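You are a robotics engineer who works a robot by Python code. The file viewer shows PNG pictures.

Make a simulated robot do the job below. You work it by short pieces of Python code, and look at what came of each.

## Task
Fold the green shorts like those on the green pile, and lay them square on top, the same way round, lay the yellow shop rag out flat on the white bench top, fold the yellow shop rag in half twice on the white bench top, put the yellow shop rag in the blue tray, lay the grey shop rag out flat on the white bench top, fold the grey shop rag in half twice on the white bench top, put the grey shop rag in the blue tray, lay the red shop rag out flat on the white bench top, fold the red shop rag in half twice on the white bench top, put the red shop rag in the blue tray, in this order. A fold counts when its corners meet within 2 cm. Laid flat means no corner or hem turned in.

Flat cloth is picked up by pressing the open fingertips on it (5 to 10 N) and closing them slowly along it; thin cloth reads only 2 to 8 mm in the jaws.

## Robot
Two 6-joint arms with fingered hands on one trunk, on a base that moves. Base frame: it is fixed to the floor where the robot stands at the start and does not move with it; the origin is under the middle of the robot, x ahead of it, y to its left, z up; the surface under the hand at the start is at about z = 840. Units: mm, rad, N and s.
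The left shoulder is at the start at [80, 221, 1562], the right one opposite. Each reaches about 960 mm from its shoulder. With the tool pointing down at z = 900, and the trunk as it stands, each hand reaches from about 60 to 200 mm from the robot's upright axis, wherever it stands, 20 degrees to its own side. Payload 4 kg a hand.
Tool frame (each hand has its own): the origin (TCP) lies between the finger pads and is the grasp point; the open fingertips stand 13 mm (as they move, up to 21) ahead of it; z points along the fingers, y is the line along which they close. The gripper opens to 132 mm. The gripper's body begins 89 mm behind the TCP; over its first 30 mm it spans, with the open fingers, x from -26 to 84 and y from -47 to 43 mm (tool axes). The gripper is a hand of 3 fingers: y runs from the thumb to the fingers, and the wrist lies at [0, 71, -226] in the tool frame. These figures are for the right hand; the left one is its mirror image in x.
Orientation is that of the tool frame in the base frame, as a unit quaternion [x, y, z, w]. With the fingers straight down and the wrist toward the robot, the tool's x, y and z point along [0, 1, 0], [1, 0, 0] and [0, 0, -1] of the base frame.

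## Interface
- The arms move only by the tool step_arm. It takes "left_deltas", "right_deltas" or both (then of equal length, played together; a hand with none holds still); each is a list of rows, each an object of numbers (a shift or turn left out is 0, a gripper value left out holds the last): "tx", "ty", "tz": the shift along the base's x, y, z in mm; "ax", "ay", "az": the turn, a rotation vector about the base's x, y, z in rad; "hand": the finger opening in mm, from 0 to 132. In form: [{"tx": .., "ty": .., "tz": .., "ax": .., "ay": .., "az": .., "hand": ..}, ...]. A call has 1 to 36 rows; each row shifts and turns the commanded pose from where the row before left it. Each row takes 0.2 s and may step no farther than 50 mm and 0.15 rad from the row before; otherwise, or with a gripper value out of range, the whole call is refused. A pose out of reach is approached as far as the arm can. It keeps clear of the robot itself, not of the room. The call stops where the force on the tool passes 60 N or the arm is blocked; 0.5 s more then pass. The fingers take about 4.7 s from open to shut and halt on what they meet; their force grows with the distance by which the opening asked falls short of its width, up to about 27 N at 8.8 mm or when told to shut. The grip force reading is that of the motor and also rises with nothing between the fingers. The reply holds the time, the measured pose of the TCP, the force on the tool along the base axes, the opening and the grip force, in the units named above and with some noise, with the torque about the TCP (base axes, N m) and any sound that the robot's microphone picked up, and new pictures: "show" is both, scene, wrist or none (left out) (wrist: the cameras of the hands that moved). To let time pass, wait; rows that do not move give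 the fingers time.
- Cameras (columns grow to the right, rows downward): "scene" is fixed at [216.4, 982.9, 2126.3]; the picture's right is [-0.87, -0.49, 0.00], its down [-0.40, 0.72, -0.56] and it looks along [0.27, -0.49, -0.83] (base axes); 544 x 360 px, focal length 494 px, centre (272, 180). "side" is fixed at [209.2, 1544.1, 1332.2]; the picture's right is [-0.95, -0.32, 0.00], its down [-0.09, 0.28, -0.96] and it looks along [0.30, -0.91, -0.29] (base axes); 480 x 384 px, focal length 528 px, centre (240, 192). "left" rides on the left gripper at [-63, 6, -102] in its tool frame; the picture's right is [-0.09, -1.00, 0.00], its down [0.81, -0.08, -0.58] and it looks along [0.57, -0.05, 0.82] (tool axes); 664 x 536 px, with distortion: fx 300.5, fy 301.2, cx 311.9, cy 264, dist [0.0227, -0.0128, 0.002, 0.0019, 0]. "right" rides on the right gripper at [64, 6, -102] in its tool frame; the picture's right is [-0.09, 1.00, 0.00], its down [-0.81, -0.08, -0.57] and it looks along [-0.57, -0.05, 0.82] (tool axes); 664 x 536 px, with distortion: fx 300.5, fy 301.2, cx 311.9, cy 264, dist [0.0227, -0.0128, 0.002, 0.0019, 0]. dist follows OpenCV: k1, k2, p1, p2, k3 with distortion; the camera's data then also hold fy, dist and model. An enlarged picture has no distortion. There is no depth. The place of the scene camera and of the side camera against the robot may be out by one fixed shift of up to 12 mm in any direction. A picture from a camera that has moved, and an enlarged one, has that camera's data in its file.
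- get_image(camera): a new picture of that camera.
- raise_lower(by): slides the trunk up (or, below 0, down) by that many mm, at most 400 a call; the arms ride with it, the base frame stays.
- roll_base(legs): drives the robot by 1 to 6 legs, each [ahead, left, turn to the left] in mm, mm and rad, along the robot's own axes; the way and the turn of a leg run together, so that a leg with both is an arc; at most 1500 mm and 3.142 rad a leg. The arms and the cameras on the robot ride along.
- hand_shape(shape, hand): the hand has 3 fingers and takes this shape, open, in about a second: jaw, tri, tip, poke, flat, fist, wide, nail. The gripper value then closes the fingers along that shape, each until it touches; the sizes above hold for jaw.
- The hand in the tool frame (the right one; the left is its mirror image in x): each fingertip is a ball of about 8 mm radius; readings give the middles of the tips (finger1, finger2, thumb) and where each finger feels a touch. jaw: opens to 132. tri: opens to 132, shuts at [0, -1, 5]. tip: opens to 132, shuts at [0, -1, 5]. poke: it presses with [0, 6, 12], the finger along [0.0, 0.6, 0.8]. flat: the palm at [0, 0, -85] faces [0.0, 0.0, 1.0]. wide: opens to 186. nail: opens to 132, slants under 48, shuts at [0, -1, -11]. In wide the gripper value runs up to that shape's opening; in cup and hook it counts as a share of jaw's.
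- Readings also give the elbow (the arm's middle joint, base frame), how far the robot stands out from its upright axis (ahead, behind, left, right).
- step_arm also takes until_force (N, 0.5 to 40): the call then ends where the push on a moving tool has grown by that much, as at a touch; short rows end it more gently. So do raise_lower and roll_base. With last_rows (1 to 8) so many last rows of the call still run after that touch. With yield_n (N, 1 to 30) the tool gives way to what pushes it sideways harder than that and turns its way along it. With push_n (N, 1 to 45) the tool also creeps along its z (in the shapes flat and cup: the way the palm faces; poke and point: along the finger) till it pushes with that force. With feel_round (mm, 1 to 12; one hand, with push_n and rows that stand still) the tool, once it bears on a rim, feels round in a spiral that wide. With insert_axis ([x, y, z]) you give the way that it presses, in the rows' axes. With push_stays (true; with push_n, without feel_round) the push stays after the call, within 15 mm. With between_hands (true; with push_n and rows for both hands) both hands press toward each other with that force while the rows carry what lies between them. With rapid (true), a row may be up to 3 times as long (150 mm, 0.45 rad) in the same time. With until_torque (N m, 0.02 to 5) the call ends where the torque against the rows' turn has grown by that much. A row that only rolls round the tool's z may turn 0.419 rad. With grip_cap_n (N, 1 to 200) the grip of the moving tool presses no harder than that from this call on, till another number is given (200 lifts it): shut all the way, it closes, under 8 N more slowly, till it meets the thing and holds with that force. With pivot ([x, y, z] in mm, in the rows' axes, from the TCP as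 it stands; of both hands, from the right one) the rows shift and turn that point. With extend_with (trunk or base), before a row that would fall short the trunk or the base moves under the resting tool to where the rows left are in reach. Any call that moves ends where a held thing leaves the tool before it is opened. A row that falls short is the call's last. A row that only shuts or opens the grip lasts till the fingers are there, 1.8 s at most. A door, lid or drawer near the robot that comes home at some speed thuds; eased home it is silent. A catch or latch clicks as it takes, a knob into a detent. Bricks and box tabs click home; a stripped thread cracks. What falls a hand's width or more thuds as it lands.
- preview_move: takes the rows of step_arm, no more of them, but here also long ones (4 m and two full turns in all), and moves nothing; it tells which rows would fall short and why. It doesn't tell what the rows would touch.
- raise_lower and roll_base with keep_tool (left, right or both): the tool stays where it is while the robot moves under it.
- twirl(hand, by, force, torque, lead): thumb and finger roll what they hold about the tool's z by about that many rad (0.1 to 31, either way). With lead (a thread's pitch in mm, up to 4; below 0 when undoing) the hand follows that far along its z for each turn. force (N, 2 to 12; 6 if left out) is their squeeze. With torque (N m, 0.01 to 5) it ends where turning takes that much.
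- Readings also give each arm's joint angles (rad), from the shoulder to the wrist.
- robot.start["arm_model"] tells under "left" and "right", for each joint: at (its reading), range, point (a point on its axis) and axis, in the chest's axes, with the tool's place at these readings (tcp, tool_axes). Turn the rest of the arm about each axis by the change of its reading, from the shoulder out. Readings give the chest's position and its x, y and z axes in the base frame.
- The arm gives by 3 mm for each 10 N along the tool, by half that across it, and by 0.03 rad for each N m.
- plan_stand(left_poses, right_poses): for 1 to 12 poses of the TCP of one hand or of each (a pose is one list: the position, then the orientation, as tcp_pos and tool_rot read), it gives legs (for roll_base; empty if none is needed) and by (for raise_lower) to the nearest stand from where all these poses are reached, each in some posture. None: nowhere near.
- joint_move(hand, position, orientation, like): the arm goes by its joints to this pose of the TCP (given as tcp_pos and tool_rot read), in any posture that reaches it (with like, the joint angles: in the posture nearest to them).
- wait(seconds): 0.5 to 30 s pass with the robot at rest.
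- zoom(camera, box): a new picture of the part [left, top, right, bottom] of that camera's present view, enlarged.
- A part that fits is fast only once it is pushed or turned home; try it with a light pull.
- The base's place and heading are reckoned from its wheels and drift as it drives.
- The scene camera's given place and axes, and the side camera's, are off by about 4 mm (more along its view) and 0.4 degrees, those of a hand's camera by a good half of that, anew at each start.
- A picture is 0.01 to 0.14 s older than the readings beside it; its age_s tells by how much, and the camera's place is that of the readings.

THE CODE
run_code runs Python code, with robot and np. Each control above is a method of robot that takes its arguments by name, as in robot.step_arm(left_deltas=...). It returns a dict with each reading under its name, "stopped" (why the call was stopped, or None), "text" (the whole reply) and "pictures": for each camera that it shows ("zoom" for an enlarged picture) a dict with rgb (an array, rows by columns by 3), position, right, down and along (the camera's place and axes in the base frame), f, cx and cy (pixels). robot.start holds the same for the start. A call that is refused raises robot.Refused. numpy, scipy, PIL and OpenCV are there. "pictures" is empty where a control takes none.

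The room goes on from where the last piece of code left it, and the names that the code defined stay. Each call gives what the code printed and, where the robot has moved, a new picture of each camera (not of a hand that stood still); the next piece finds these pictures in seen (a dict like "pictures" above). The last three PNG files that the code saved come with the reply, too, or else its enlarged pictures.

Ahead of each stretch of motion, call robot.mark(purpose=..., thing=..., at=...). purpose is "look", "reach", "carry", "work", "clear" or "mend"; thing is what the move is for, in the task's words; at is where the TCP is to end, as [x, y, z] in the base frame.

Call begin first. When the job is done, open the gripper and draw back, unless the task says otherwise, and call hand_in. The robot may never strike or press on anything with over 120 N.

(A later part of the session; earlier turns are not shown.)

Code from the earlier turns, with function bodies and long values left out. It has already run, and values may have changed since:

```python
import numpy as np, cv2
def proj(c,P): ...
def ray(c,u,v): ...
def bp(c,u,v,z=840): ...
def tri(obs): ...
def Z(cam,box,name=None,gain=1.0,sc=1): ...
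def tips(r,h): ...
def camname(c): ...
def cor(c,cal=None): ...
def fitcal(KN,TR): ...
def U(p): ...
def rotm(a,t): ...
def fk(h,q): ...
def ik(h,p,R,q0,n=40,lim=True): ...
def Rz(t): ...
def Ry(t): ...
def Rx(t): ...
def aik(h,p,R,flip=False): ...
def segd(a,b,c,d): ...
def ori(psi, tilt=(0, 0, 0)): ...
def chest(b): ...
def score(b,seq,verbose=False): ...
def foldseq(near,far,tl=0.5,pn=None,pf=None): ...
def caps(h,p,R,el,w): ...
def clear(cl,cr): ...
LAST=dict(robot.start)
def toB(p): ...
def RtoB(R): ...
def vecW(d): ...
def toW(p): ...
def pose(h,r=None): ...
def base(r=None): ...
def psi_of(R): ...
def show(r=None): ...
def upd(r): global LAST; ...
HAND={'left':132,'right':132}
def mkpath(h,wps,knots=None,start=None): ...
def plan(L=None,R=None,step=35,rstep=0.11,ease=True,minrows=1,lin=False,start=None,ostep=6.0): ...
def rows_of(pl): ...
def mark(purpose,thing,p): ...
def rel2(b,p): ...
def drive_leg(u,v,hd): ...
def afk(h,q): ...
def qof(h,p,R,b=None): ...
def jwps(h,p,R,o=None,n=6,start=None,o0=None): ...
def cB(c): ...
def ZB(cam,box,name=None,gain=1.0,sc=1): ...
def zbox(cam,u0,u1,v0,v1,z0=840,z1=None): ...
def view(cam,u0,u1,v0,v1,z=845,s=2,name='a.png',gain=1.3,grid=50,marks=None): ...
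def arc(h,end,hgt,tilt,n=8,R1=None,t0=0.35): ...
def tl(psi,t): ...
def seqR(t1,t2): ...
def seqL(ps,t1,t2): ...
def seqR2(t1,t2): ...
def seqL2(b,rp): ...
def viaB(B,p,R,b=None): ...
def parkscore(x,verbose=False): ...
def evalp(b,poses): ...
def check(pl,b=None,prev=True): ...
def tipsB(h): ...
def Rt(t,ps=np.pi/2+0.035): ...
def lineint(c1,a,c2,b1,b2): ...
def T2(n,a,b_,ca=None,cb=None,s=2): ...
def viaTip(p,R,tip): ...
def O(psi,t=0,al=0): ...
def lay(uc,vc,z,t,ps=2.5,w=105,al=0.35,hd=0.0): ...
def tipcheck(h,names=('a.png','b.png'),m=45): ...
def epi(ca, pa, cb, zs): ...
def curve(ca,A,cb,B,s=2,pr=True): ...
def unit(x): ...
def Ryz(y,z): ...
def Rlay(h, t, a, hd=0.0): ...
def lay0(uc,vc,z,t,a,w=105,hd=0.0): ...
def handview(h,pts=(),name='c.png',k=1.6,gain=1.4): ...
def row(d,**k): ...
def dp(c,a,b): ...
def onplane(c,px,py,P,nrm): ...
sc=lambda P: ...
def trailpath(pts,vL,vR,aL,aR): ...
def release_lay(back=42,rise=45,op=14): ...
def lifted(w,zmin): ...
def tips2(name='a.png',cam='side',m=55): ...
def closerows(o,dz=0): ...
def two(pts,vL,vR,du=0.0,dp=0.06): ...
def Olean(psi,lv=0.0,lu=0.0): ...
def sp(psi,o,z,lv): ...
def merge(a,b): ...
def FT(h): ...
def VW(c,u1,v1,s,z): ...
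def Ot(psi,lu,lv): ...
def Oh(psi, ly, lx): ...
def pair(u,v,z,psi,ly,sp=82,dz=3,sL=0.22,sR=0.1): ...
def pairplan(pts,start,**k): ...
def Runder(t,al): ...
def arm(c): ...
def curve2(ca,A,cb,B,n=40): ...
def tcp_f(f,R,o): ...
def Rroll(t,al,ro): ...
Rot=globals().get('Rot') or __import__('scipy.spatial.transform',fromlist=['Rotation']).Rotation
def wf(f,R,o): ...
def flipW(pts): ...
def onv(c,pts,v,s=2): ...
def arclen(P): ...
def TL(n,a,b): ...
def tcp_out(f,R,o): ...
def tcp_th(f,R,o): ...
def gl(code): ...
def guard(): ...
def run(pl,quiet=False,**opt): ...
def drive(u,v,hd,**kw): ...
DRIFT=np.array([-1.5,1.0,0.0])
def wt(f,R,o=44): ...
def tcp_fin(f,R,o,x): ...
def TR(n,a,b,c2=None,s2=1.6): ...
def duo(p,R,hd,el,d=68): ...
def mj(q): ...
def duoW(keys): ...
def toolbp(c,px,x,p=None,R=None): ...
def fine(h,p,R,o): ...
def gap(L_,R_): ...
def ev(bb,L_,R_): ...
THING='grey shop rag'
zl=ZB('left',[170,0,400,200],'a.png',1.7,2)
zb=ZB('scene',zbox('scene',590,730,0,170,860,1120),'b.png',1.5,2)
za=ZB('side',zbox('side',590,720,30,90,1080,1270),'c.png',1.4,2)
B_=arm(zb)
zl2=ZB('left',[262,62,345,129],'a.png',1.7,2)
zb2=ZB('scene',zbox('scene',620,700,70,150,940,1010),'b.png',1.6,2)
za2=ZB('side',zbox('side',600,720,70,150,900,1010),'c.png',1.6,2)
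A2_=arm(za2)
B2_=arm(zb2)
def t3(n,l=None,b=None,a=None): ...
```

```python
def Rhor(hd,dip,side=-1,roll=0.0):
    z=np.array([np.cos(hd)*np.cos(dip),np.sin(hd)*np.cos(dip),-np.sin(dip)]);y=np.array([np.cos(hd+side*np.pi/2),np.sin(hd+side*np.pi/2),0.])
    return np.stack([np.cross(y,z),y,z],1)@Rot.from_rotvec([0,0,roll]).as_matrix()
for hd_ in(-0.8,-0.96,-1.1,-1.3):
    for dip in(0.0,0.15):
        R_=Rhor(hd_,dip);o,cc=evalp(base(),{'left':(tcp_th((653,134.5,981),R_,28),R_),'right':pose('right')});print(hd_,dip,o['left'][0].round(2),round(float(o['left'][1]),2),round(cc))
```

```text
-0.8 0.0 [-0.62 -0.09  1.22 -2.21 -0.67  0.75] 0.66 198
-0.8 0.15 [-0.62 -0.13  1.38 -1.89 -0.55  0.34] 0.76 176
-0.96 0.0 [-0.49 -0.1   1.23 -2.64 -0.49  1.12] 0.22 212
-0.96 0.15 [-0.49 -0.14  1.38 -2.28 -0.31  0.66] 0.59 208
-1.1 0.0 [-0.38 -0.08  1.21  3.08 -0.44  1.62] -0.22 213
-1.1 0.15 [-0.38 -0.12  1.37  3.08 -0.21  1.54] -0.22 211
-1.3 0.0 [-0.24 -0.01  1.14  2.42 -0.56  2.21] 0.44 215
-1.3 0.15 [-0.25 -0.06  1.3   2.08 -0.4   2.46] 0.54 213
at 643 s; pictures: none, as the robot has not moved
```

```python
Rq=Rhor(-0.85,0.2);aq=np.array([np.cos(-0.85),np.sin(-0.85),0])
thq=np.array([653,134.5,981.])
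Lw=[(np.array([600,235,1030.]),Rhor(-0.92,0.5),32),wt(thq-aq*45+[0,0,4],Rq,28)]
pl=plan(L=Lw,step=18,rstep=0.06)
for i in range(0,len(pl['left'][0]),1):
    o,cc=evalp(base(),{'left':(pl['left'][0][i],pl['left'][1][i].as_matrix())});print(i,o['left'][0].round(2))
ok=check(pl)
```

```text
0 [ 0.17 -0.06  1.82  0.61 -1.12 -2.21]
1 [ 0.17 -0.07  1.84  0.6  -1.1  -2.22]
2 [ 0.16 -0.1   1.86  0.58 -1.06 -2.22]
3 [ 0.13 -0.14  1.9   0.56 -1.   -2.23]
4 [ 0.11 -0.18  1.93  0.52 -0.93 -2.23]
5 [ 0.07 -0.22  1.95  0.48 -0.85 -2.22]
6 [ 0.03 -0.26  1.97  0.43 -0.77 -2.2 ]
7 [-0.02 -0.29  1.98  0.37 -0.68 -2.16]
8 [-0.07 -0.32  1.98  0.27 -0.59 -2.1 ]
9 [-0.13 -0.34  1.97  0.14 -0.51 -2.  ]
10 [-0.19 -0.35  1.95 -0.04 -0.44 -1.84]
11 [-0.25 -0.36  1.92 -0.24 -0.37 -1.64]
12 [-0.29 -0.36  1.87 -0.45 -0.3  -1.38]
13 [-0.35 -0.35  1.81 -0.81 -0.25 -0.97]
14 [-0.41 -0.33  1.73 -1.27 -0.26 -0.46]
15 [-0.47 -0.3   1.65 -1.63 -0.32 -0.05]
16 [-0.52 -0.27  1.58 -1.79 -0.38  0.16]
17 [-0.54 -0.26  1.54 -1.86 -0.41  0.25]
rows 17 margin(row,joint) {'left': (0.43, 8, 2)} clear (195, 17)
every row is in reach
at 643 s; pictures: scene, side
```

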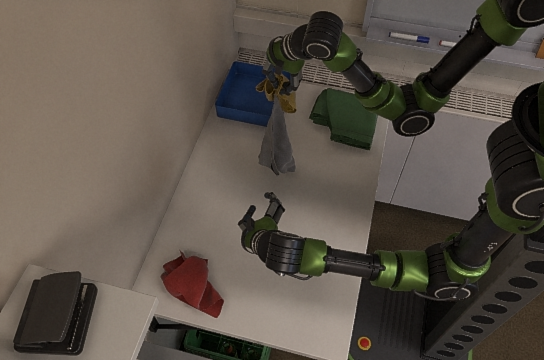

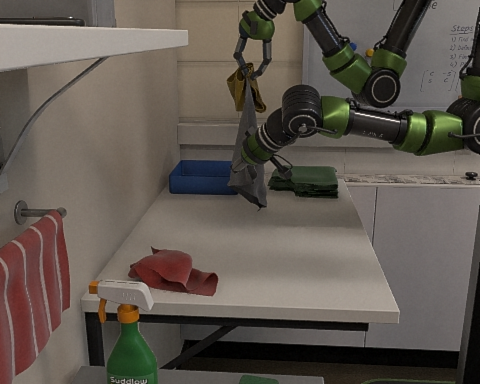

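```python
Rq=Rhor(-0.8,0.24);aq=np.array([np.cos(-0.8),np.sin(-0.8),0])
Lw=[(np.array([605,228,1025.]),Rhor(-0.78,0.52),32),wt(thq-aq*48+[0,0,4],Rq,28)]
pl=plan(L=Lw,step=15,rstep=0.06)
qs=np.array([evalp(base(),{'left':(pl['left'][0][i],pl['left'][1][i].as_matrix())})[0]['left'][0] for i in range(len(pl['left'][0]))])
print(qs[-1].round(2),'max q5',qs[:,4].max().round(2),'rate',np.abs(np.diff(qs,axis=0)).max(0).round(2))
if check(pl):
    mark('reach',THING,tcp_th(thq,Rq,28))
    run(pl)
    upd(robot.wait(seconds=0.5))
    zl=ZB('left',[190,90,460,308],'a.png',1.7,2)
    zb2=ZB('scene',zbox('scene',590,700,70,190,940,1010),'b.png',1.6,2)
    za2=ZB('side',zbox('side',580,720,70,150,900,1030),'c.png',1.6,2)
```

```text
[-0.59 -0.27  1.58 -1.67 -0.5   0.06] max q5 -0.44 rate [0.08 0.04 0.07 0.24 0.08 0.24]
rows 18 margin(row,joint) {'left': (0.47, 8, 2)} clear (178, 18)
every row is in reach
t 647.0 stopped None base [ 106.57  189.03    0.   1535.2 ]
left [600.5 155.7 986.4] psi -2.37 z [ 0.68 -0.7  -0.24] F [ 0.1  0.4 -1.6] open 28.1 grip 0.1 q [-0.61 -0.27  1.59 -1.66 -0.51  0.05]
right [ 654.1   49.9 1225. ] psi 3.0 z [ 0.13 -0.14 -0.98] F [-0.2  0.9 -0.6] open 0.0 grip 9.1 q [-0.32  0.31  2.17 -0.44 -1.71 -2.95]
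  | left joints allow a turn about the tool's z of: [0.698, -4.887]
  | stops so far: 2, the hardest at 65 N
at 648 s; pictures: scene, left, side, a.png, b.png, c.png
```

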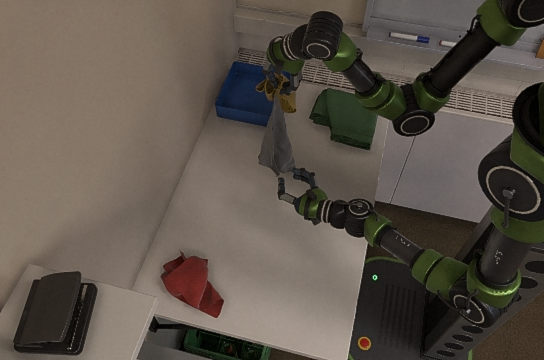

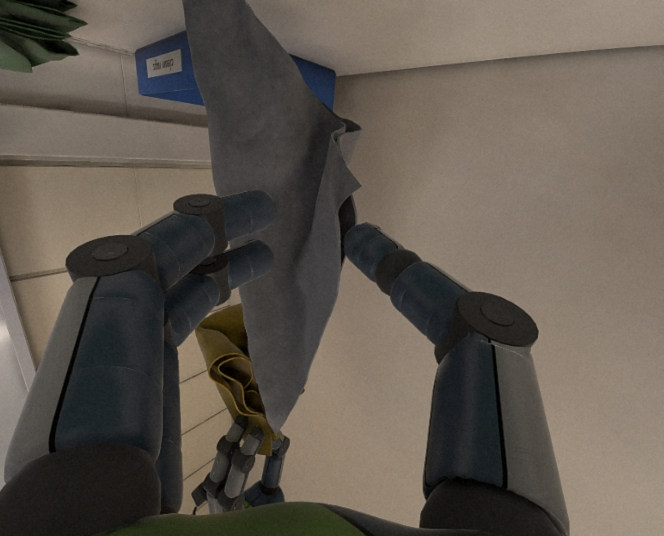

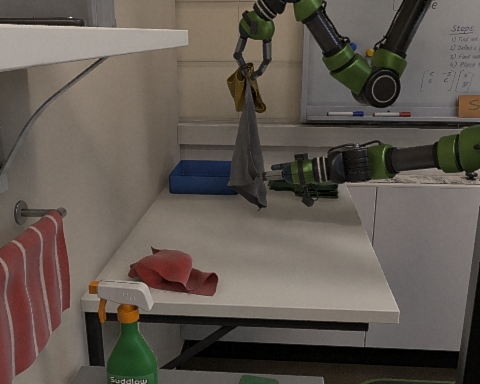

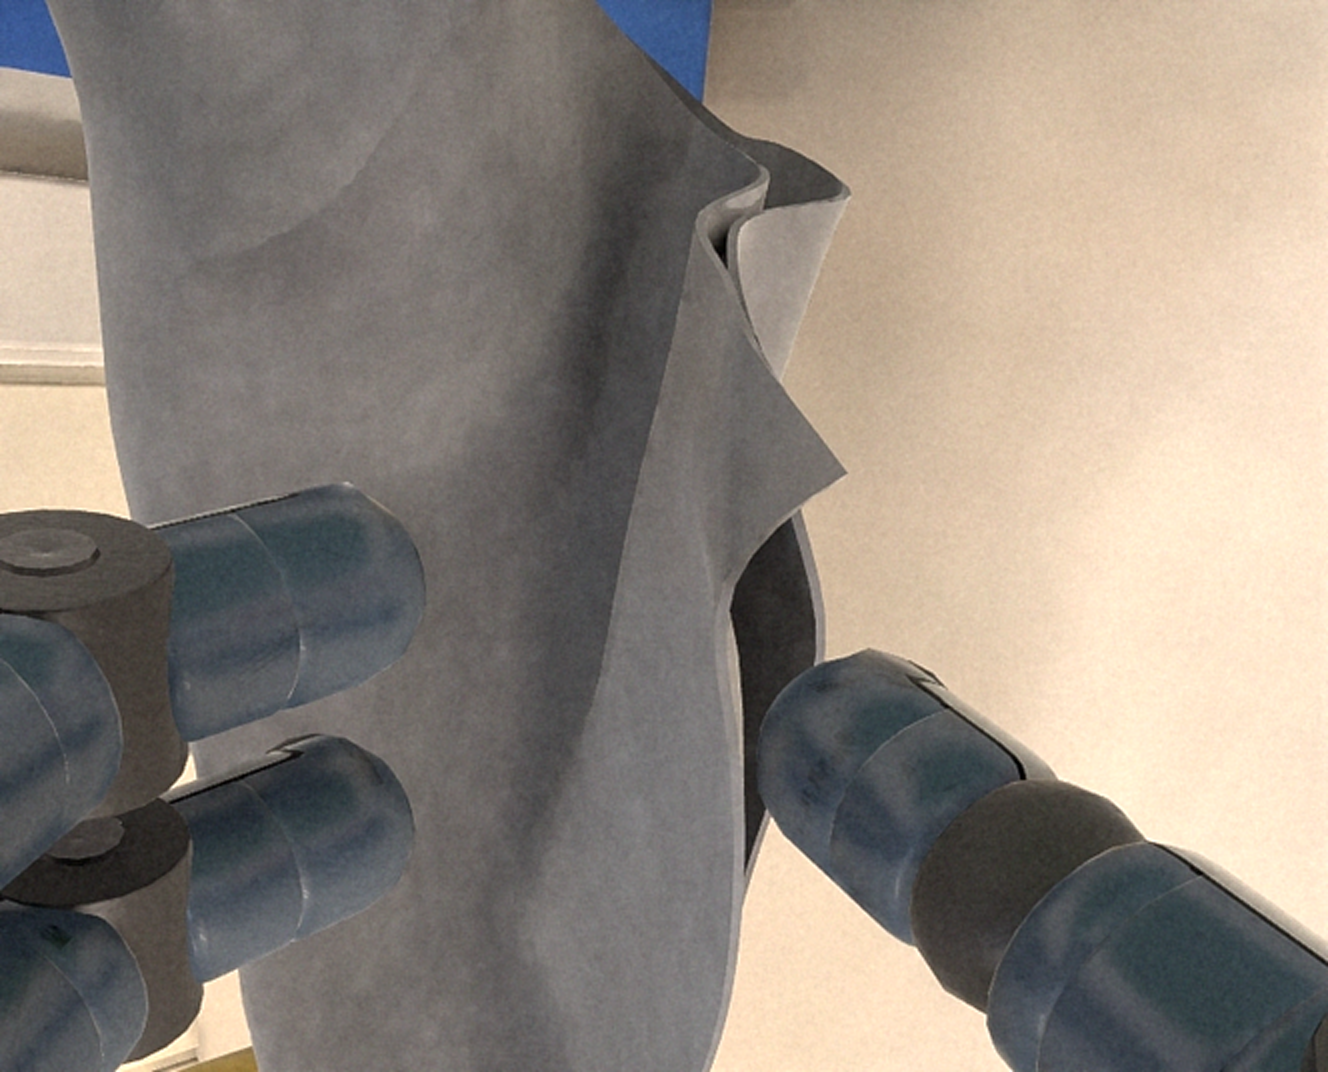

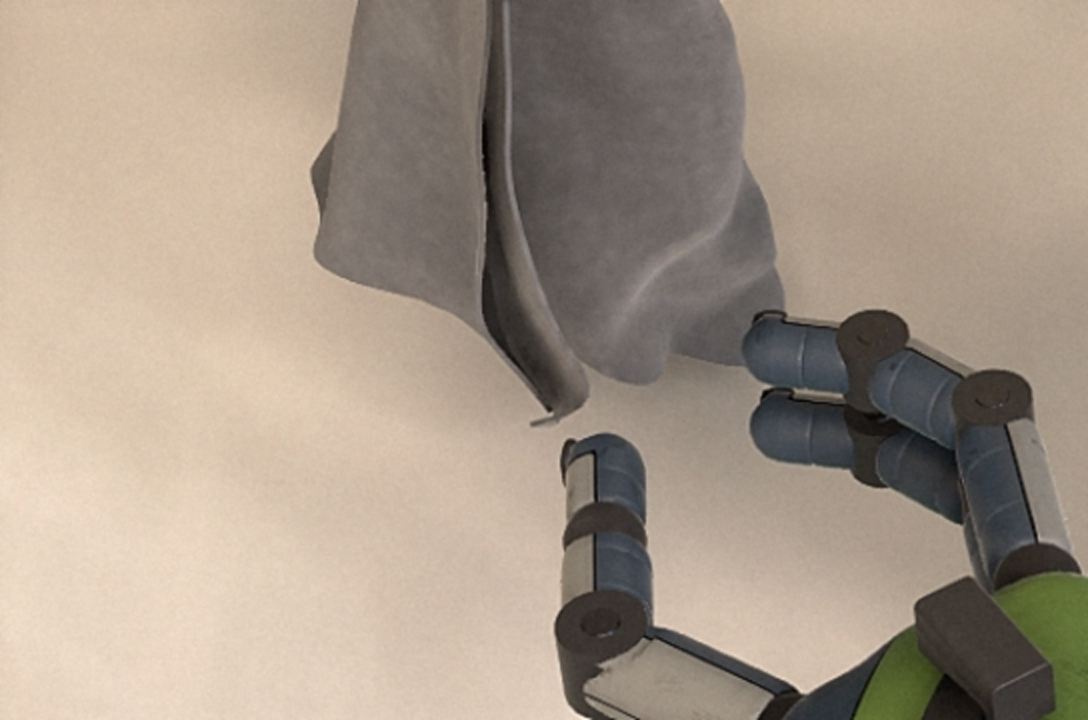

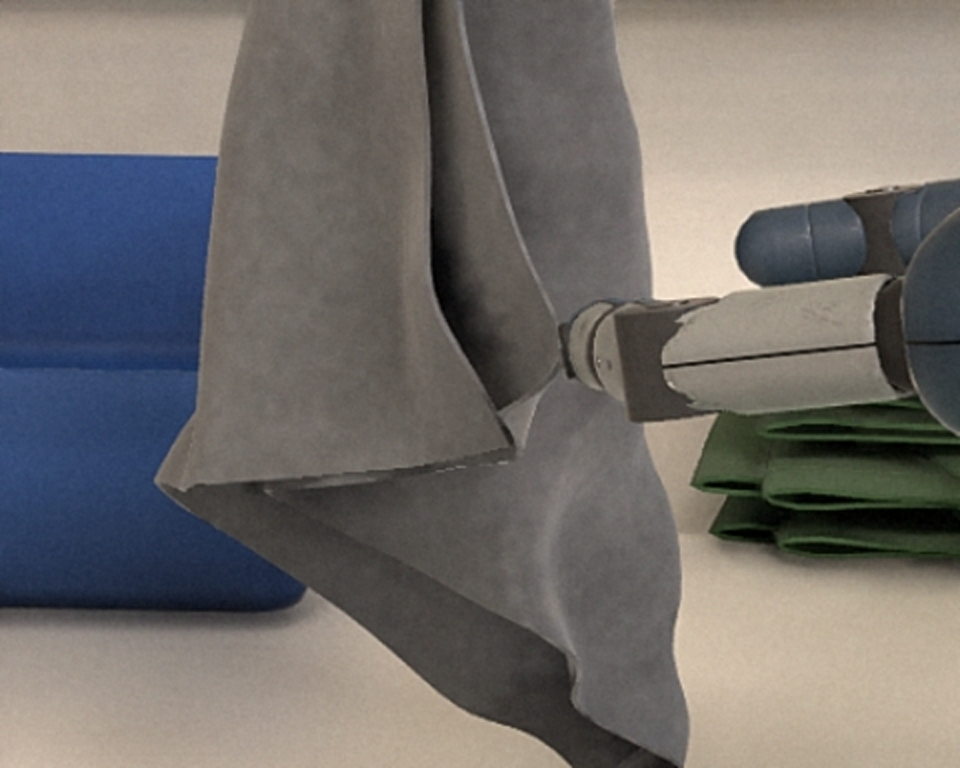

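```python
tl=np.array(tipsB('left'));print(tl.round(1))
A2_=arm(za2);B2_=arm(zb2)
print('scene',(proj(B2_,tl)*2).round(),'side',(proj(A2_,tl)*2).round())
zl2=zl
pL,RL_=pose('left')
for n,l,b_,a in[('Q tip',(846,473),(531,424),(500,412)),('hem1 bend',(730,590),(588,388),(561,345)),('hem2',(822,630),(484,320),(436,290)),('kink',(697,215),None,(520,458))]:
    P_=t3(n,l,b_,a);print('   tool',(RL_.T@(P_-pL)).round(1))
print('thumb target in tool',(RL_.T@(thq-pL)).round(1))
```

```text
[[586.  140.  974. ]
 [589.7 134.7 997.6]
 [619.7 169.1 985.9]]
scene [[791. 441.]
 [784. 359.]
 [613. 487.]] side [[803. 377.]
 [786. 252.]
 [625. 353.]]
Q tip [644.5 144.2 965.8] [0.9, 0.2, 1.1]
   tool [-10.8 -23.5  42.8]
hem1 bend [633.  139.8 978. ] [1.4, 0.5, 1.4]
   tool [ -0.1 -12.2  35.2]
hem2 [658.2 133.6 986.5] [2.0, 0.2, 1.8]
   tool [ 13.4 -25.9  54.6]
kink [642.3 120.7 946.2] [4.7, 4.7]
   tool [-26.2  -5.5  62.3]
thumb target in tool [  7.  -22.8  51.7]
at 648 s; pictures: none, as the robot has not moved
```

```python
pt,e=tri([(B2_,775/2,350/2),(A2_,774/2,247/2)]);print(pt,e,(tl[1]-pt).round(1))
pt2=bp(B2_,612/2,466/2,tl[2][2]);pt3=bp(B2_,783/2,426/2,tl[0][2]);print((tl[2]-pt2).round(1),(tl[0]-pt3).round(1))
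dd=((tl[1]-pt)+(tl[2]-pt2)+(tl[0]-pt3))/3;dd[2]=0
DRIFT[:]=DRIFT+dd;print('DRIFT',DRIFT.round(1))
A2_=arm(za2);B2_=arm(zb2)
for n,l,b_,a in[('Q tip',(846,473),(531,424),(500,412)),('hem1 bend',(730,590),(588,388),(561,345)),('hem2',(822,630),(484,320),(436,290))]:
    P_=t3(n,l,b_,a);print('   tool',(RL_.T@(P_-pL)).round(1))
```

```text
[592.1 133.3 998.2] [0.1, 0.1] [-2.4  1.4 -0.6]
[-1.5  5.3 -0. ] [-2.6  3.6  0. ]
DRIFT [-3.6  4.4  0. ]
Q tip [642.2 146.5 965.3] [0.9, 0.9, 1.2]
   tool [-12.1 -23.4  39.7]
hem1 bend [630.8 142.2 977.4] [1.3, 0.7, 1.7]
   tool [ -1.4 -12.2  32.2]
hem2 [656.  135.8 985.8] [1.8, 0.5, 2.1]
   tool [ 11.9 -25.9  51.7]
at 648 s; pictures: none, as the robot has not moved
```

```python
pL,RL_=pose('left')
Lw=[(pL+RL_@np.array([2.5,0,25]),Rq,28),(pL+RL_@np.array([4,1.5,45]),Rq,24)]
pl=plan(L=Lw,step=10,rstep=0.06)
if check(pl):
    run(pl)
    zl=ZB('left',[210,120,450,314],'a.png',1.7,2)
    zb2=ZB('scene',zbox('scene',590,700,70,190,940,1010),'b.png',1.6,2)
    za2=ZB('side',zbox('side',580,720,70,150,900,1030),'c.png',1.6,2)
```

```text
rows 7 margin(row,joint) {'left': (0.7, 1, 1)} clear (165, 7)
every row is in reach
t 649.5 stopped None base [ 106.79  188.67    0.   1535.2 ]
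left [630.5 122.1 979.5] psi -2.37 z [ 0.68 -0.7  -0.24] F [-0.1  0.3 -2. ] open 25.1 grip 0.2 q [-0.64 -0.15  1.46 -1.66 -0.55  0.06]
right [ 654.1   49.7 1225. ] psi 3.0 z [ 0.13 -0.14 -0.98] F [ 0.2  1.  -0.4] open 0.0 grip 8.5 q [-0.32  0.31  2.17 -0.44 -1.71 -2.95]
  | left joints allow a turn about the tool's z of: [0.873, -4.887]
  | stops so far: 2, the hardest at 65 N
at 650 s; pictures: scene, left, side, a.png, b.png, c.png
```

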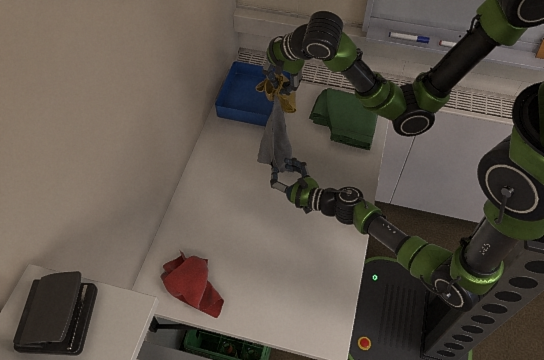

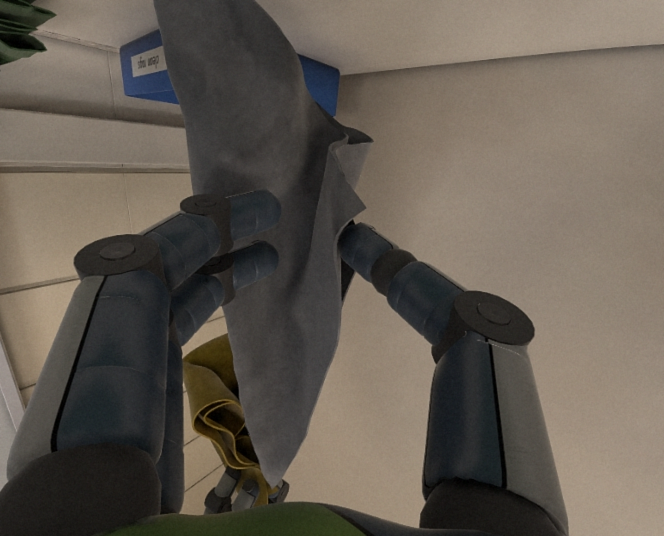

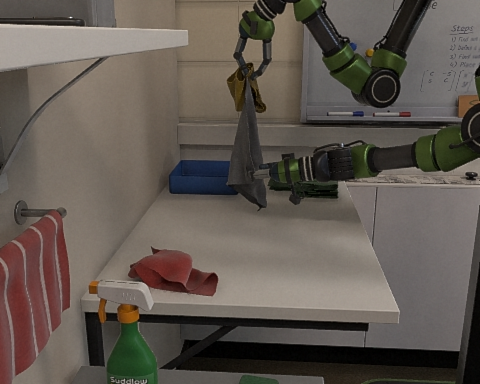

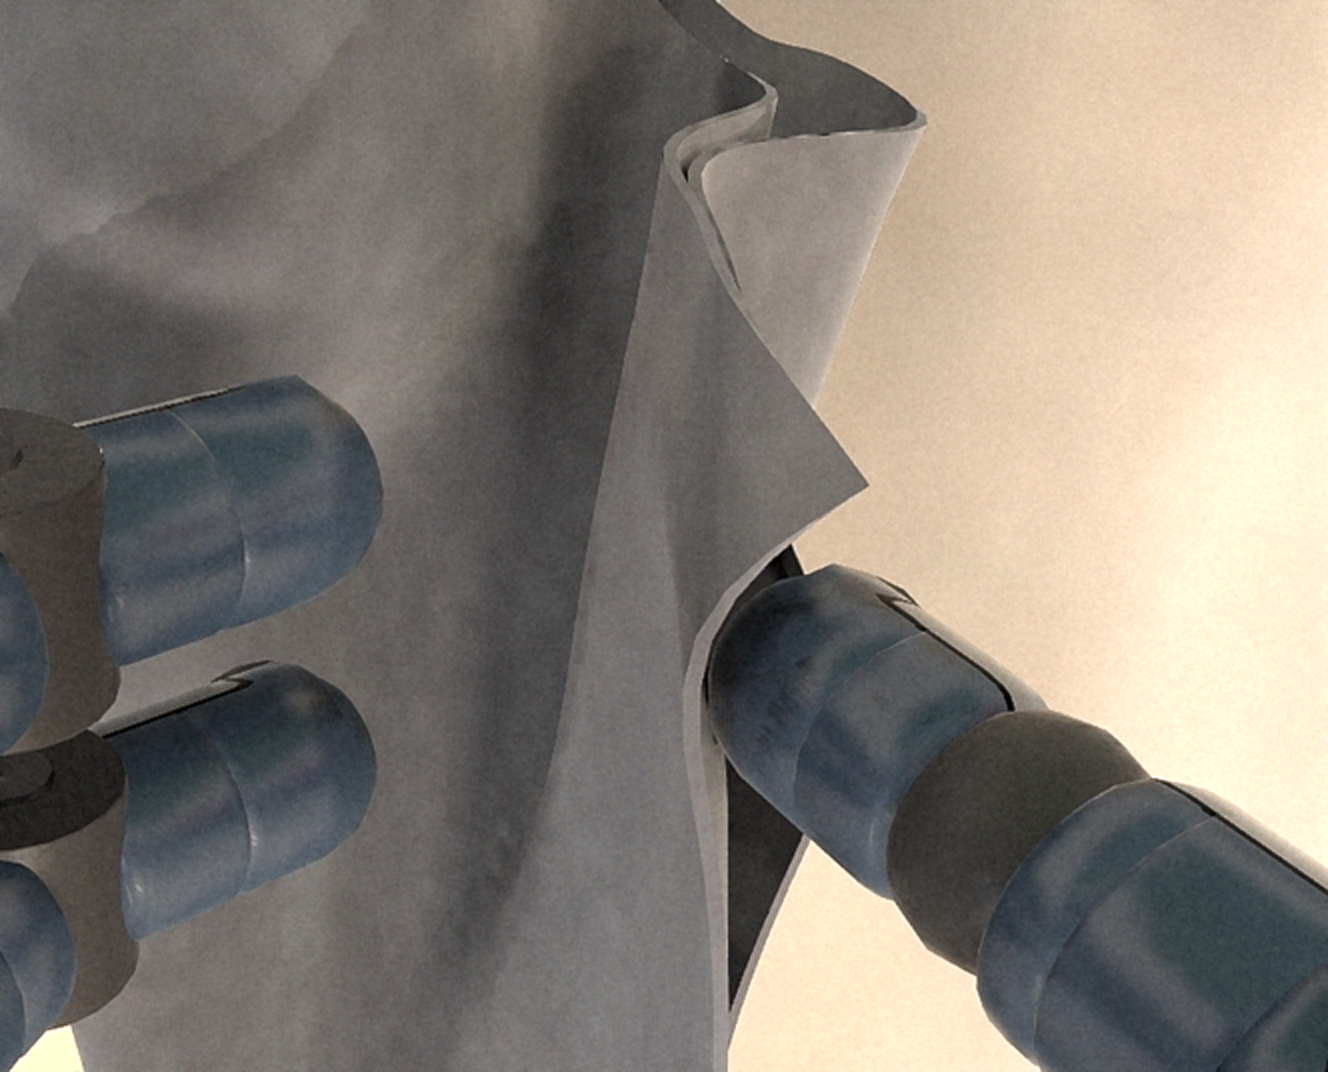

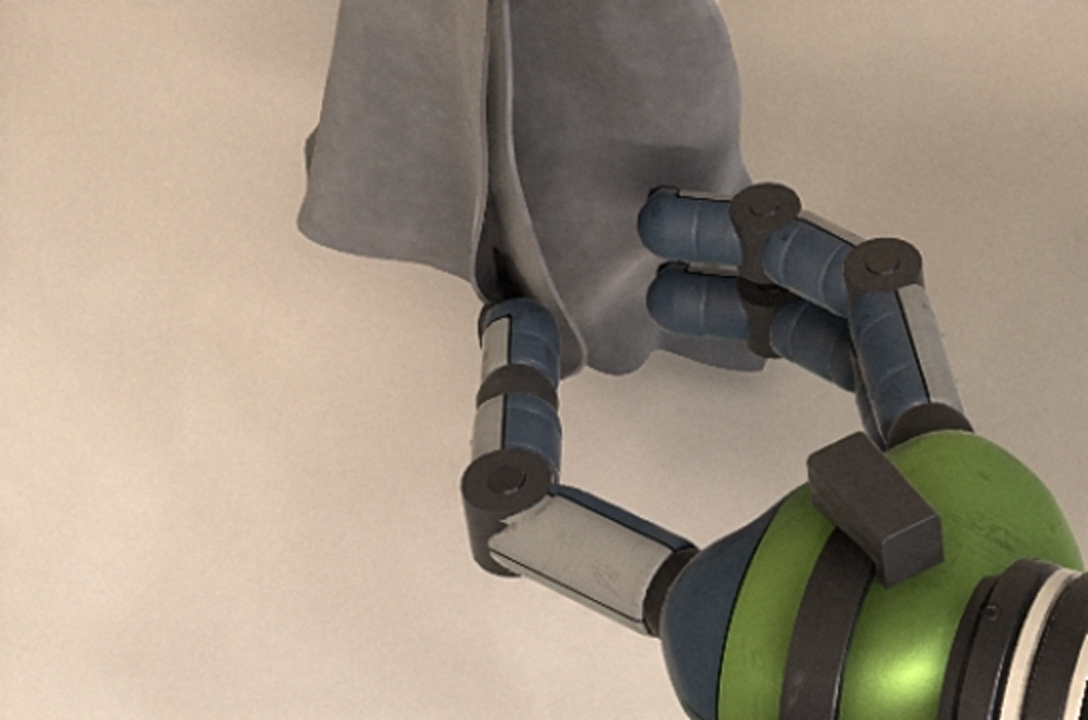

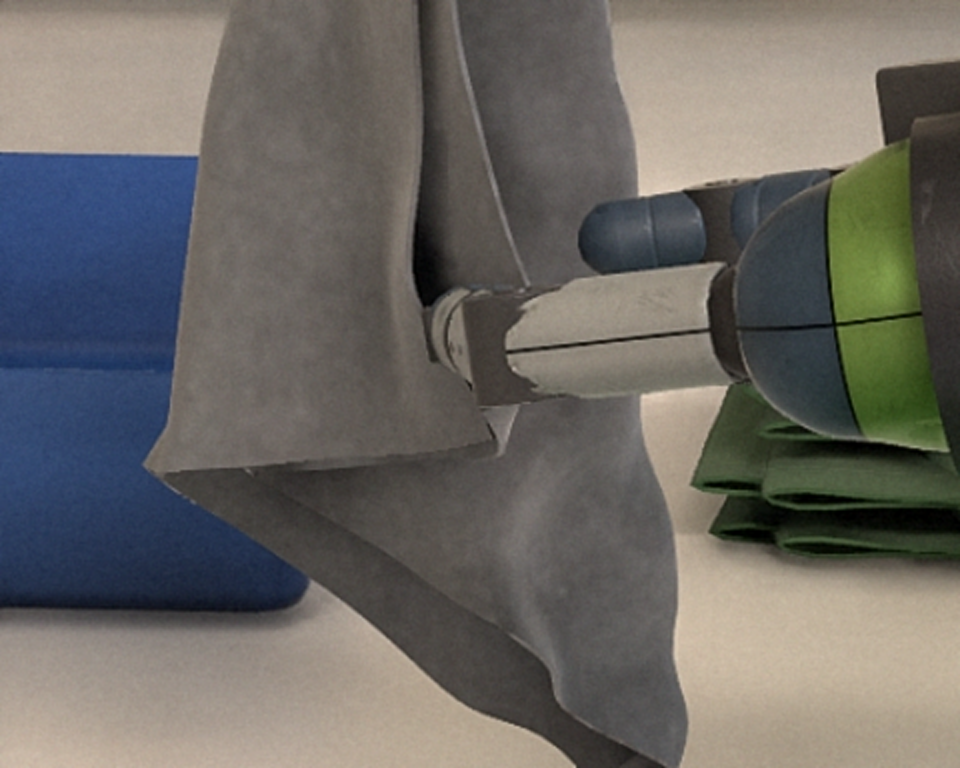

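```python
A2_=arm(za2);B2_=arm(zb2);zl2=zl;pL,RL_=pose('left')
P_=t3('hem1 bend',(690,660),(584,352));print('   tool',(RL_.T@(P_-pL)).round(1))
P2_=t3('Y tip',None,(552,392),(493,442));print('   tool',(RL_.T@(P2_-pL)).round(1))
if (RL_.T@(P_-pL))[2]<-5:
    d=RL_@np.array([0,0,2.0])
    r=upd(robot.step_arm(left_deltas=[row(d,hand=16),{'hand':0}],grip_cap_n=7));HAND['left']=0
    upd(robot.wait(seconds=0.5));show()
    zl=ZB('left',[210,120,450,314],'a.png',1.7,2)
    zb2=ZB('scene',zbox('scene',590,700,70,190,940,1010),'b.png',1.6,2)
    za2=ZB('side',zbox('side',580,720,70,150,900,1030),'c.png',1.6,2)
    print([l for l in LAST['text'].split('\n') if 'finger' in l or 'touch' in l])
```

```text
hem1 bend [633.8 130.8 973.8] [0.6, 0.6]
   tool [-6.5 -8.4 -2.5]
Y tip [642.8 131.7 956.1] [1.4, 1.4]
   tool [-22.4 -15.5   7.2]
at 650 s; pictures: none, as the robot has not moved
```

```python
def match(c1,pts1,c2,curve,s1=2,s2=2):
    cv=np.array(curve,float);t=np.linspace(0,len(cv)-1,120);cc=np.stack([np.interp(t,np.arange(len(cv)),cv[:,i]) for i in(0,1)],1);out=[]
    for p_ in pts1:
        rs=[]
        for q in cc:
            d1=ray(c1,p_[0]/s1,p_[1]/s1);d2=ray(c2,q[0]/s2,q[1]/s2);n=np.cross(d1,d2);rs.append(abs(n@(c1['position']-c2['position']))/np.linalg.norm(n))
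        q=cc[int(np.argmin(rs))];out.append(tri([(c1,p_[0]/s1,p_[1]/s1),(c2,q[0]/s2,q[1]/s2)]))
    return out
for P_,e in match(B2_,[(512,170),(533,260),(560,318),(583,355),(576,375)],zl,[(722,1070),(715,960),(700,850),(688,740),(695,650),(735,585),(790,545),(866,485)]):
    print((RL_.T@(P_-pL)).round(1),e)
```

```text
[ 43.5 -16.6   8.1] [1.7, 1.7]
[ 11.  -11.1  13.1] [0.0, 0.0]
[-2.6 -9.6  6.5] [0.0, 0.0]
[-8.2 -8.9 -1.6] [0.0, 0.0]
[-13.1 -11.5  -1.6] [0.0, 0.0]
at 650 s; pictures: none, as the robot has not moved
```

```python
for P_,e in match(A2_,[(470,80),(492,165),(527,285)],zl,[(722,1070),(715,960),(700,850),(688,740),(695,650),(735,585)]): print('side+left',(RL_.T@(P_-pL)).round(1),e)
for P_,e in match(A2_,[(470,80),(492,165),(527,285)],B2_,[(508,0),(510,120),(514,175),(533,260),(560,318),(583,355)]): print('side+scene',(RL_.T@(P_-pL)).round(1),e)
# hem on the plane y=-10 of the tool, from the side and scene cameras
def onY(c,px,y):
    d=RL_.T@ray(c,px[0]/2,px[1]/2);o=RL_.T@(c['position']-pL);return (o+d*(y-o[1])/d[1]).round(1)
print([onY(A2_,p_,-10) for p_ in[(470,80),(492,165),(527,285)]],[onY(B2_,p_,-10) for p_ in[(533,260),(560,318),(583,355)]])
```

```text
side+left [ 45.9 -15.3   6. ] [4.8, 4.8]
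side+left [ 32.3 -15.7  -2.8] [0.1, 0.1]
side+left [  7.9 -10.3  -1.8] [0.0, 0.0]
side+scene [ 49.5 -20.1  -5.4] [0.0, 0.0]
side+scene [ 32.7 -20.3  -8.4] [0.0, 0.0]
side+scene [  8.4 -14.7  -7. ] [0.1, 0.1]
[array([ 48.8, -10. ,   6.6]), array([ 31.9, -10. ,   3.8]), array([  7.9, -10. ,  -1.4])] [array([  8.5, -10. ,  15.7]), array([ -1.7, -10. ,   5.6]), array([ -5.8, -10. ,  -4. ])]
at 650 s; pictures: none, as the robot has not moved
```

```python
d=RL_@np.array([-1,1,3.0])
r=upd(robot.step_arm(left_deltas=[row(d,hand=18),{'hand':0}],grip_cap_n=8));HAND['left']=0
upd(robot.wait(seconds=0.5));show()
zl=ZB('left',[210,120,450,314],'a.png',1.7,2)
zb2=ZB('scene',zbox('scene',590,700,70,190,940,1010),'b.png',1.6,2)
za2=ZB('side',zbox('side',580,720,70,150,900,1030),'c.png',1.6,2)
print([l for l in LAST['text'].split('\n') if 'finger' in l or 'touch' in l])
```

```text
t 652.6 stopped None base [ 106.89  188.64    0.   1535.2 ]
left [632.  120.2 977.7] psi -2.37 z [ 0.68 -0.7  -0.24] F [ 0.2 -0.3 -2. ] open 0.0 grip 7.8 q [-0.64 -0.14  1.45 -1.66 -0.55  0.06]
right [ 654.2   49.7 1225. ] psi 3.0 z [ 0.13 -0.14 -0.98] F [ 0.2  1.  -0.2] open 0.0 grip 9.7 q [-0.32  0.31  2.17 -0.44 -1.71 -2.95]
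  | stops so far: 2, the hardest at 65 N
['left_fingertips: [[-12.4, 4.6, 6.5], [11.3, 5.7, 5.3], [0.4, -7.0, 4.9]]', 'right_fingertips: [[11.5, 8.1, 6.1], [-12.4, 7.7, 5.8], [0.5, -11.4, 7.0]]']
at 653 s; pictures: scene, left, side, a.png, b.png, c.png
```

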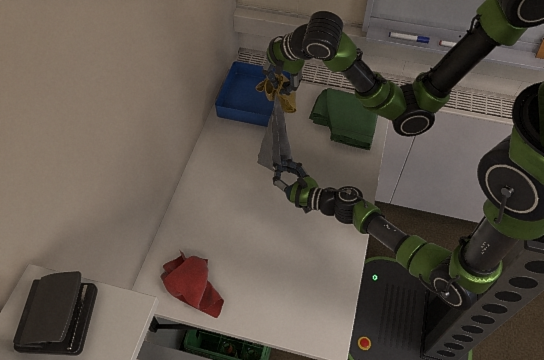

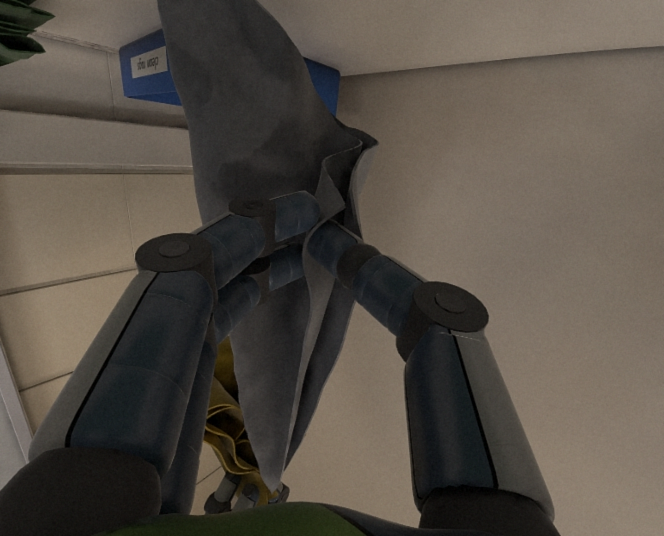

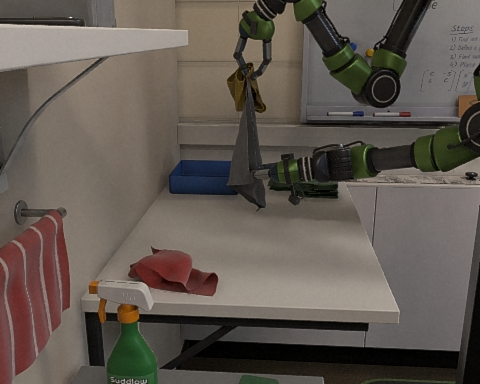

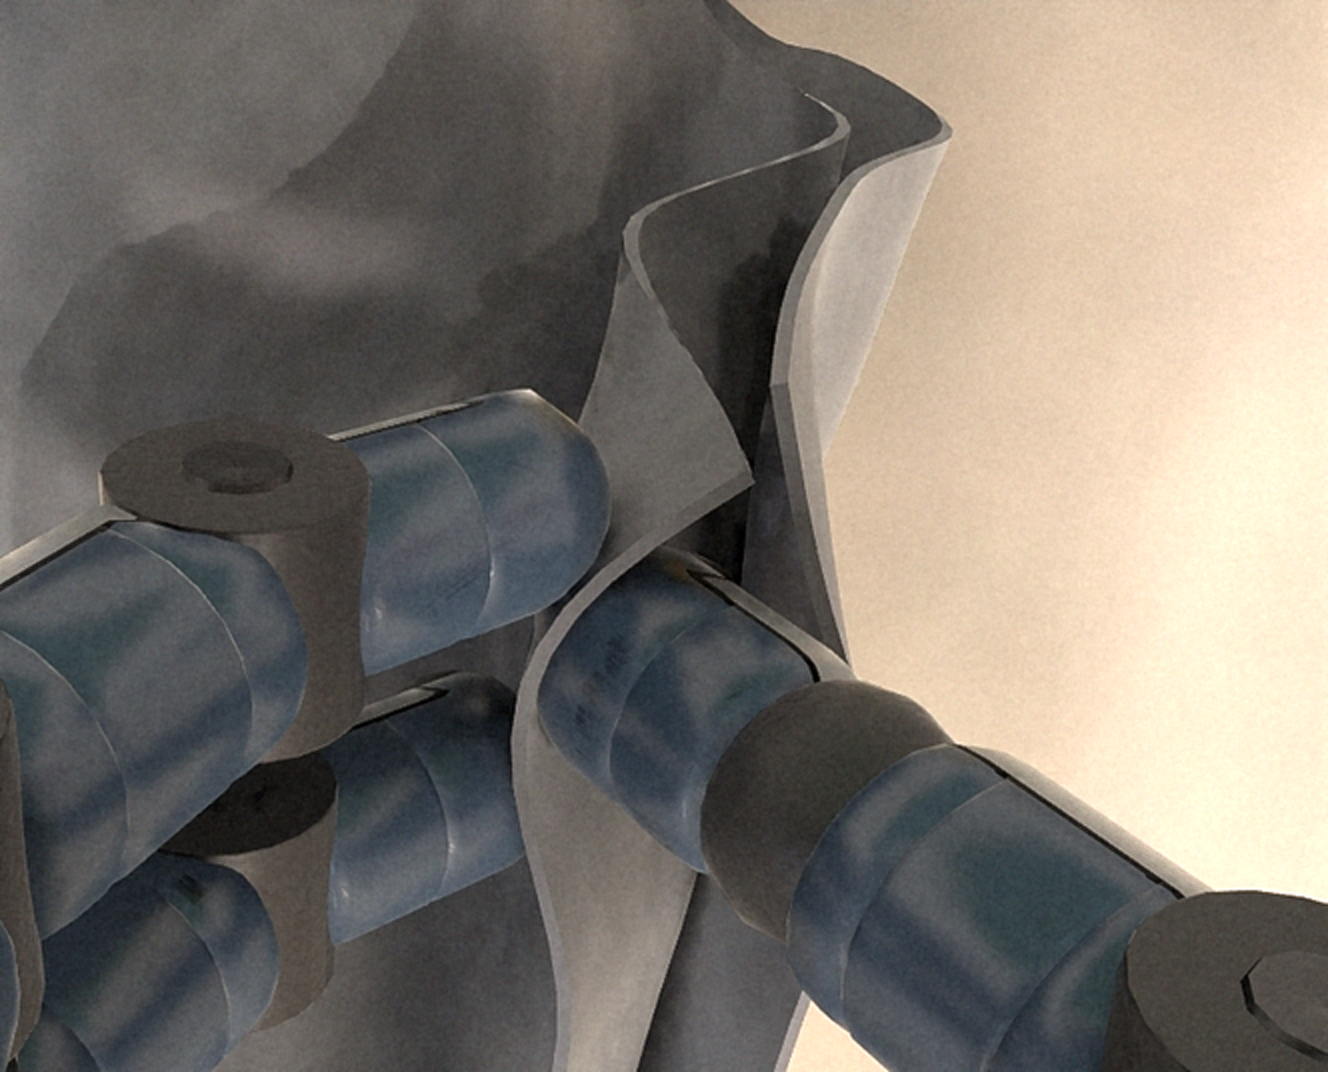

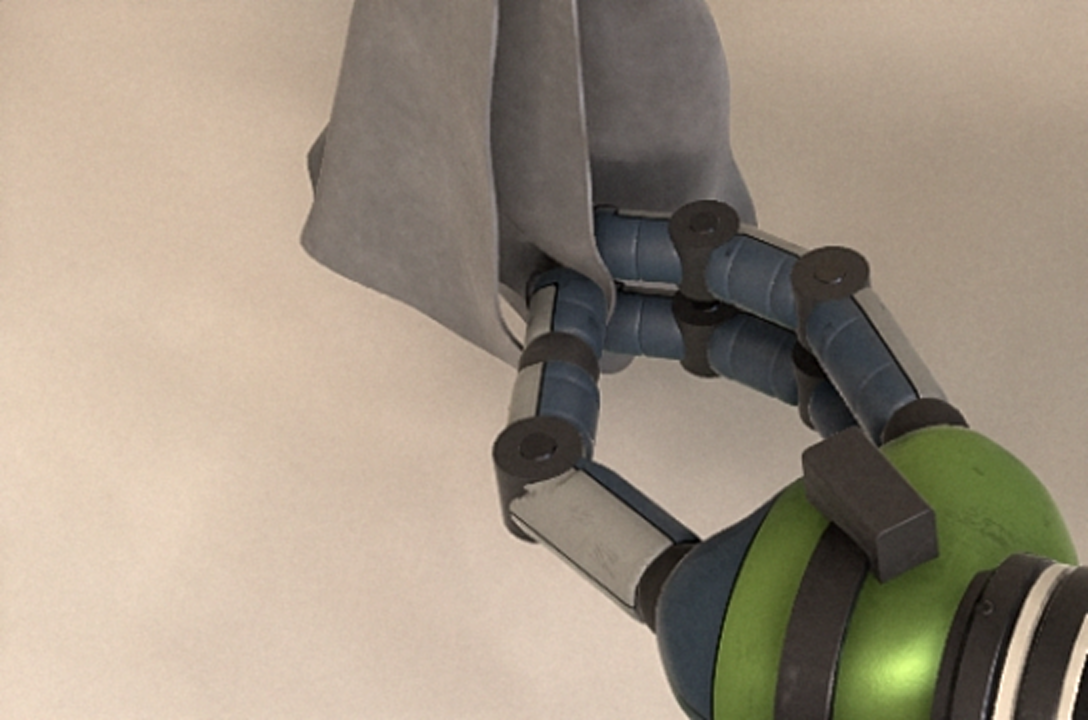

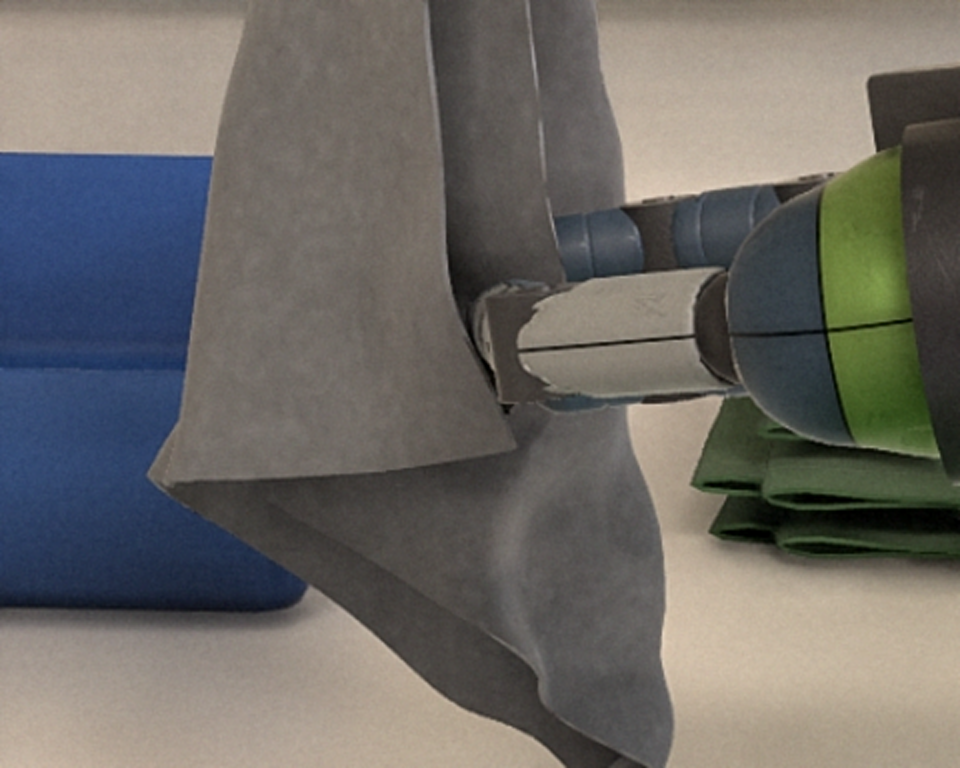

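```python
za=ZB('side',zbox('side',610,700,40,90,1180,1260),'a.png',1.4,2);zb=ZB('scene',zbox('scene',610,700,30,100,1190,1250),'b.png',1.4,2)
pL,RL_=pose('left');pR,RR_=pose('right')
def spreadW(keys):
    Lw=[];Rw=[]
    for pr,oR,phi,az,ln,hd_,dip in keys:
        R_=Oh(*oR);pr=np.array(pr,float);lk_=pr+R_@LK2
        pl_=lk_+ln*np.array([np.sin(phi)*np.cos(az),np.sin(phi)*np.sin(az),-np.cos(phi)])
        Lw.append((pl_,Rhor(hd_,dip),None));Rw.append((pr,R_,None))
    return Lw,Rw
LK2=np.array([-26,-5,6.])
print('link est',(pR+RR_@LK2).round(),np.linalg.norm(pR+RR_@LK2-pL))
keysS=[((640,52,1228),(np.pi-0.17,-0.15,-0.1),0.5,1.85,240,-0.85,0.52),
       ((615,55,1225),(np.pi-0.17,-0.13,-0.08),0.9,1.68,238,-0.98,0.82),
       ((580,58,1190),(np.pi-0.16,-0.08,-0.04),1.25,1.6,238,-1.12,1.05),
       ((540,60,1140),(np.pi-0.14,0.0,0.0),1.55,1.57,238,-1.22,1.2)]
Lw,Rw=spreadW(keysS)
pl=plan(L=Lw,R=Rw,step=20,rstep=0.07)
qs=np.array([evalp(base(),{'left':(pl['left'][0][i],pl['left'][1][i].as_matrix())})[0]['left'][0] for i in range(len(pl['left'][0]))])
print(qs[::3].round(2),'rate',np.abs(np.diff(qs,axis=0)).max(0).round(2));print([l[0].round() for l in Lw])
ok=check(pl)
```

```text
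link est [ 664.   74. 1217.] 245.54141897141773
[[-0.63 -0.14  1.44 -1.68 -0.54  0.08]
 [-0.54 -0.21  1.63 -1.24 -0.46 -0.47]
 [-0.41 -0.27  1.87 -0.59 -0.54 -1.3 ]
 [-0.26 -0.27  2.06 -0.2  -0.77 -1.87]
 [-0.15 -0.22  2.19 -0.05 -1.04 -2.2 ]
 [-0.1  -0.16  2.28 -0.01 -1.29 -2.41]
 [-0.11 -0.15  2.37 -0.04 -1.44 -2.53]] rate [0.05 0.03 0.09 0.24 0.1  0.3 ]
[array([ 619.,  187., 1010.]), array([ 605.,  264., 1070.]), array([ 583.,  308., 1108.]), array([ 549.,  323., 1129.])]
rows 19 margin(row,joint) {'left': (0.18, 19, 2), 'right': (0.05, 0, 5)} clear (165, 0)
every row is in reach
at 653 s; pictures: scene, side, a.png, b.png
```

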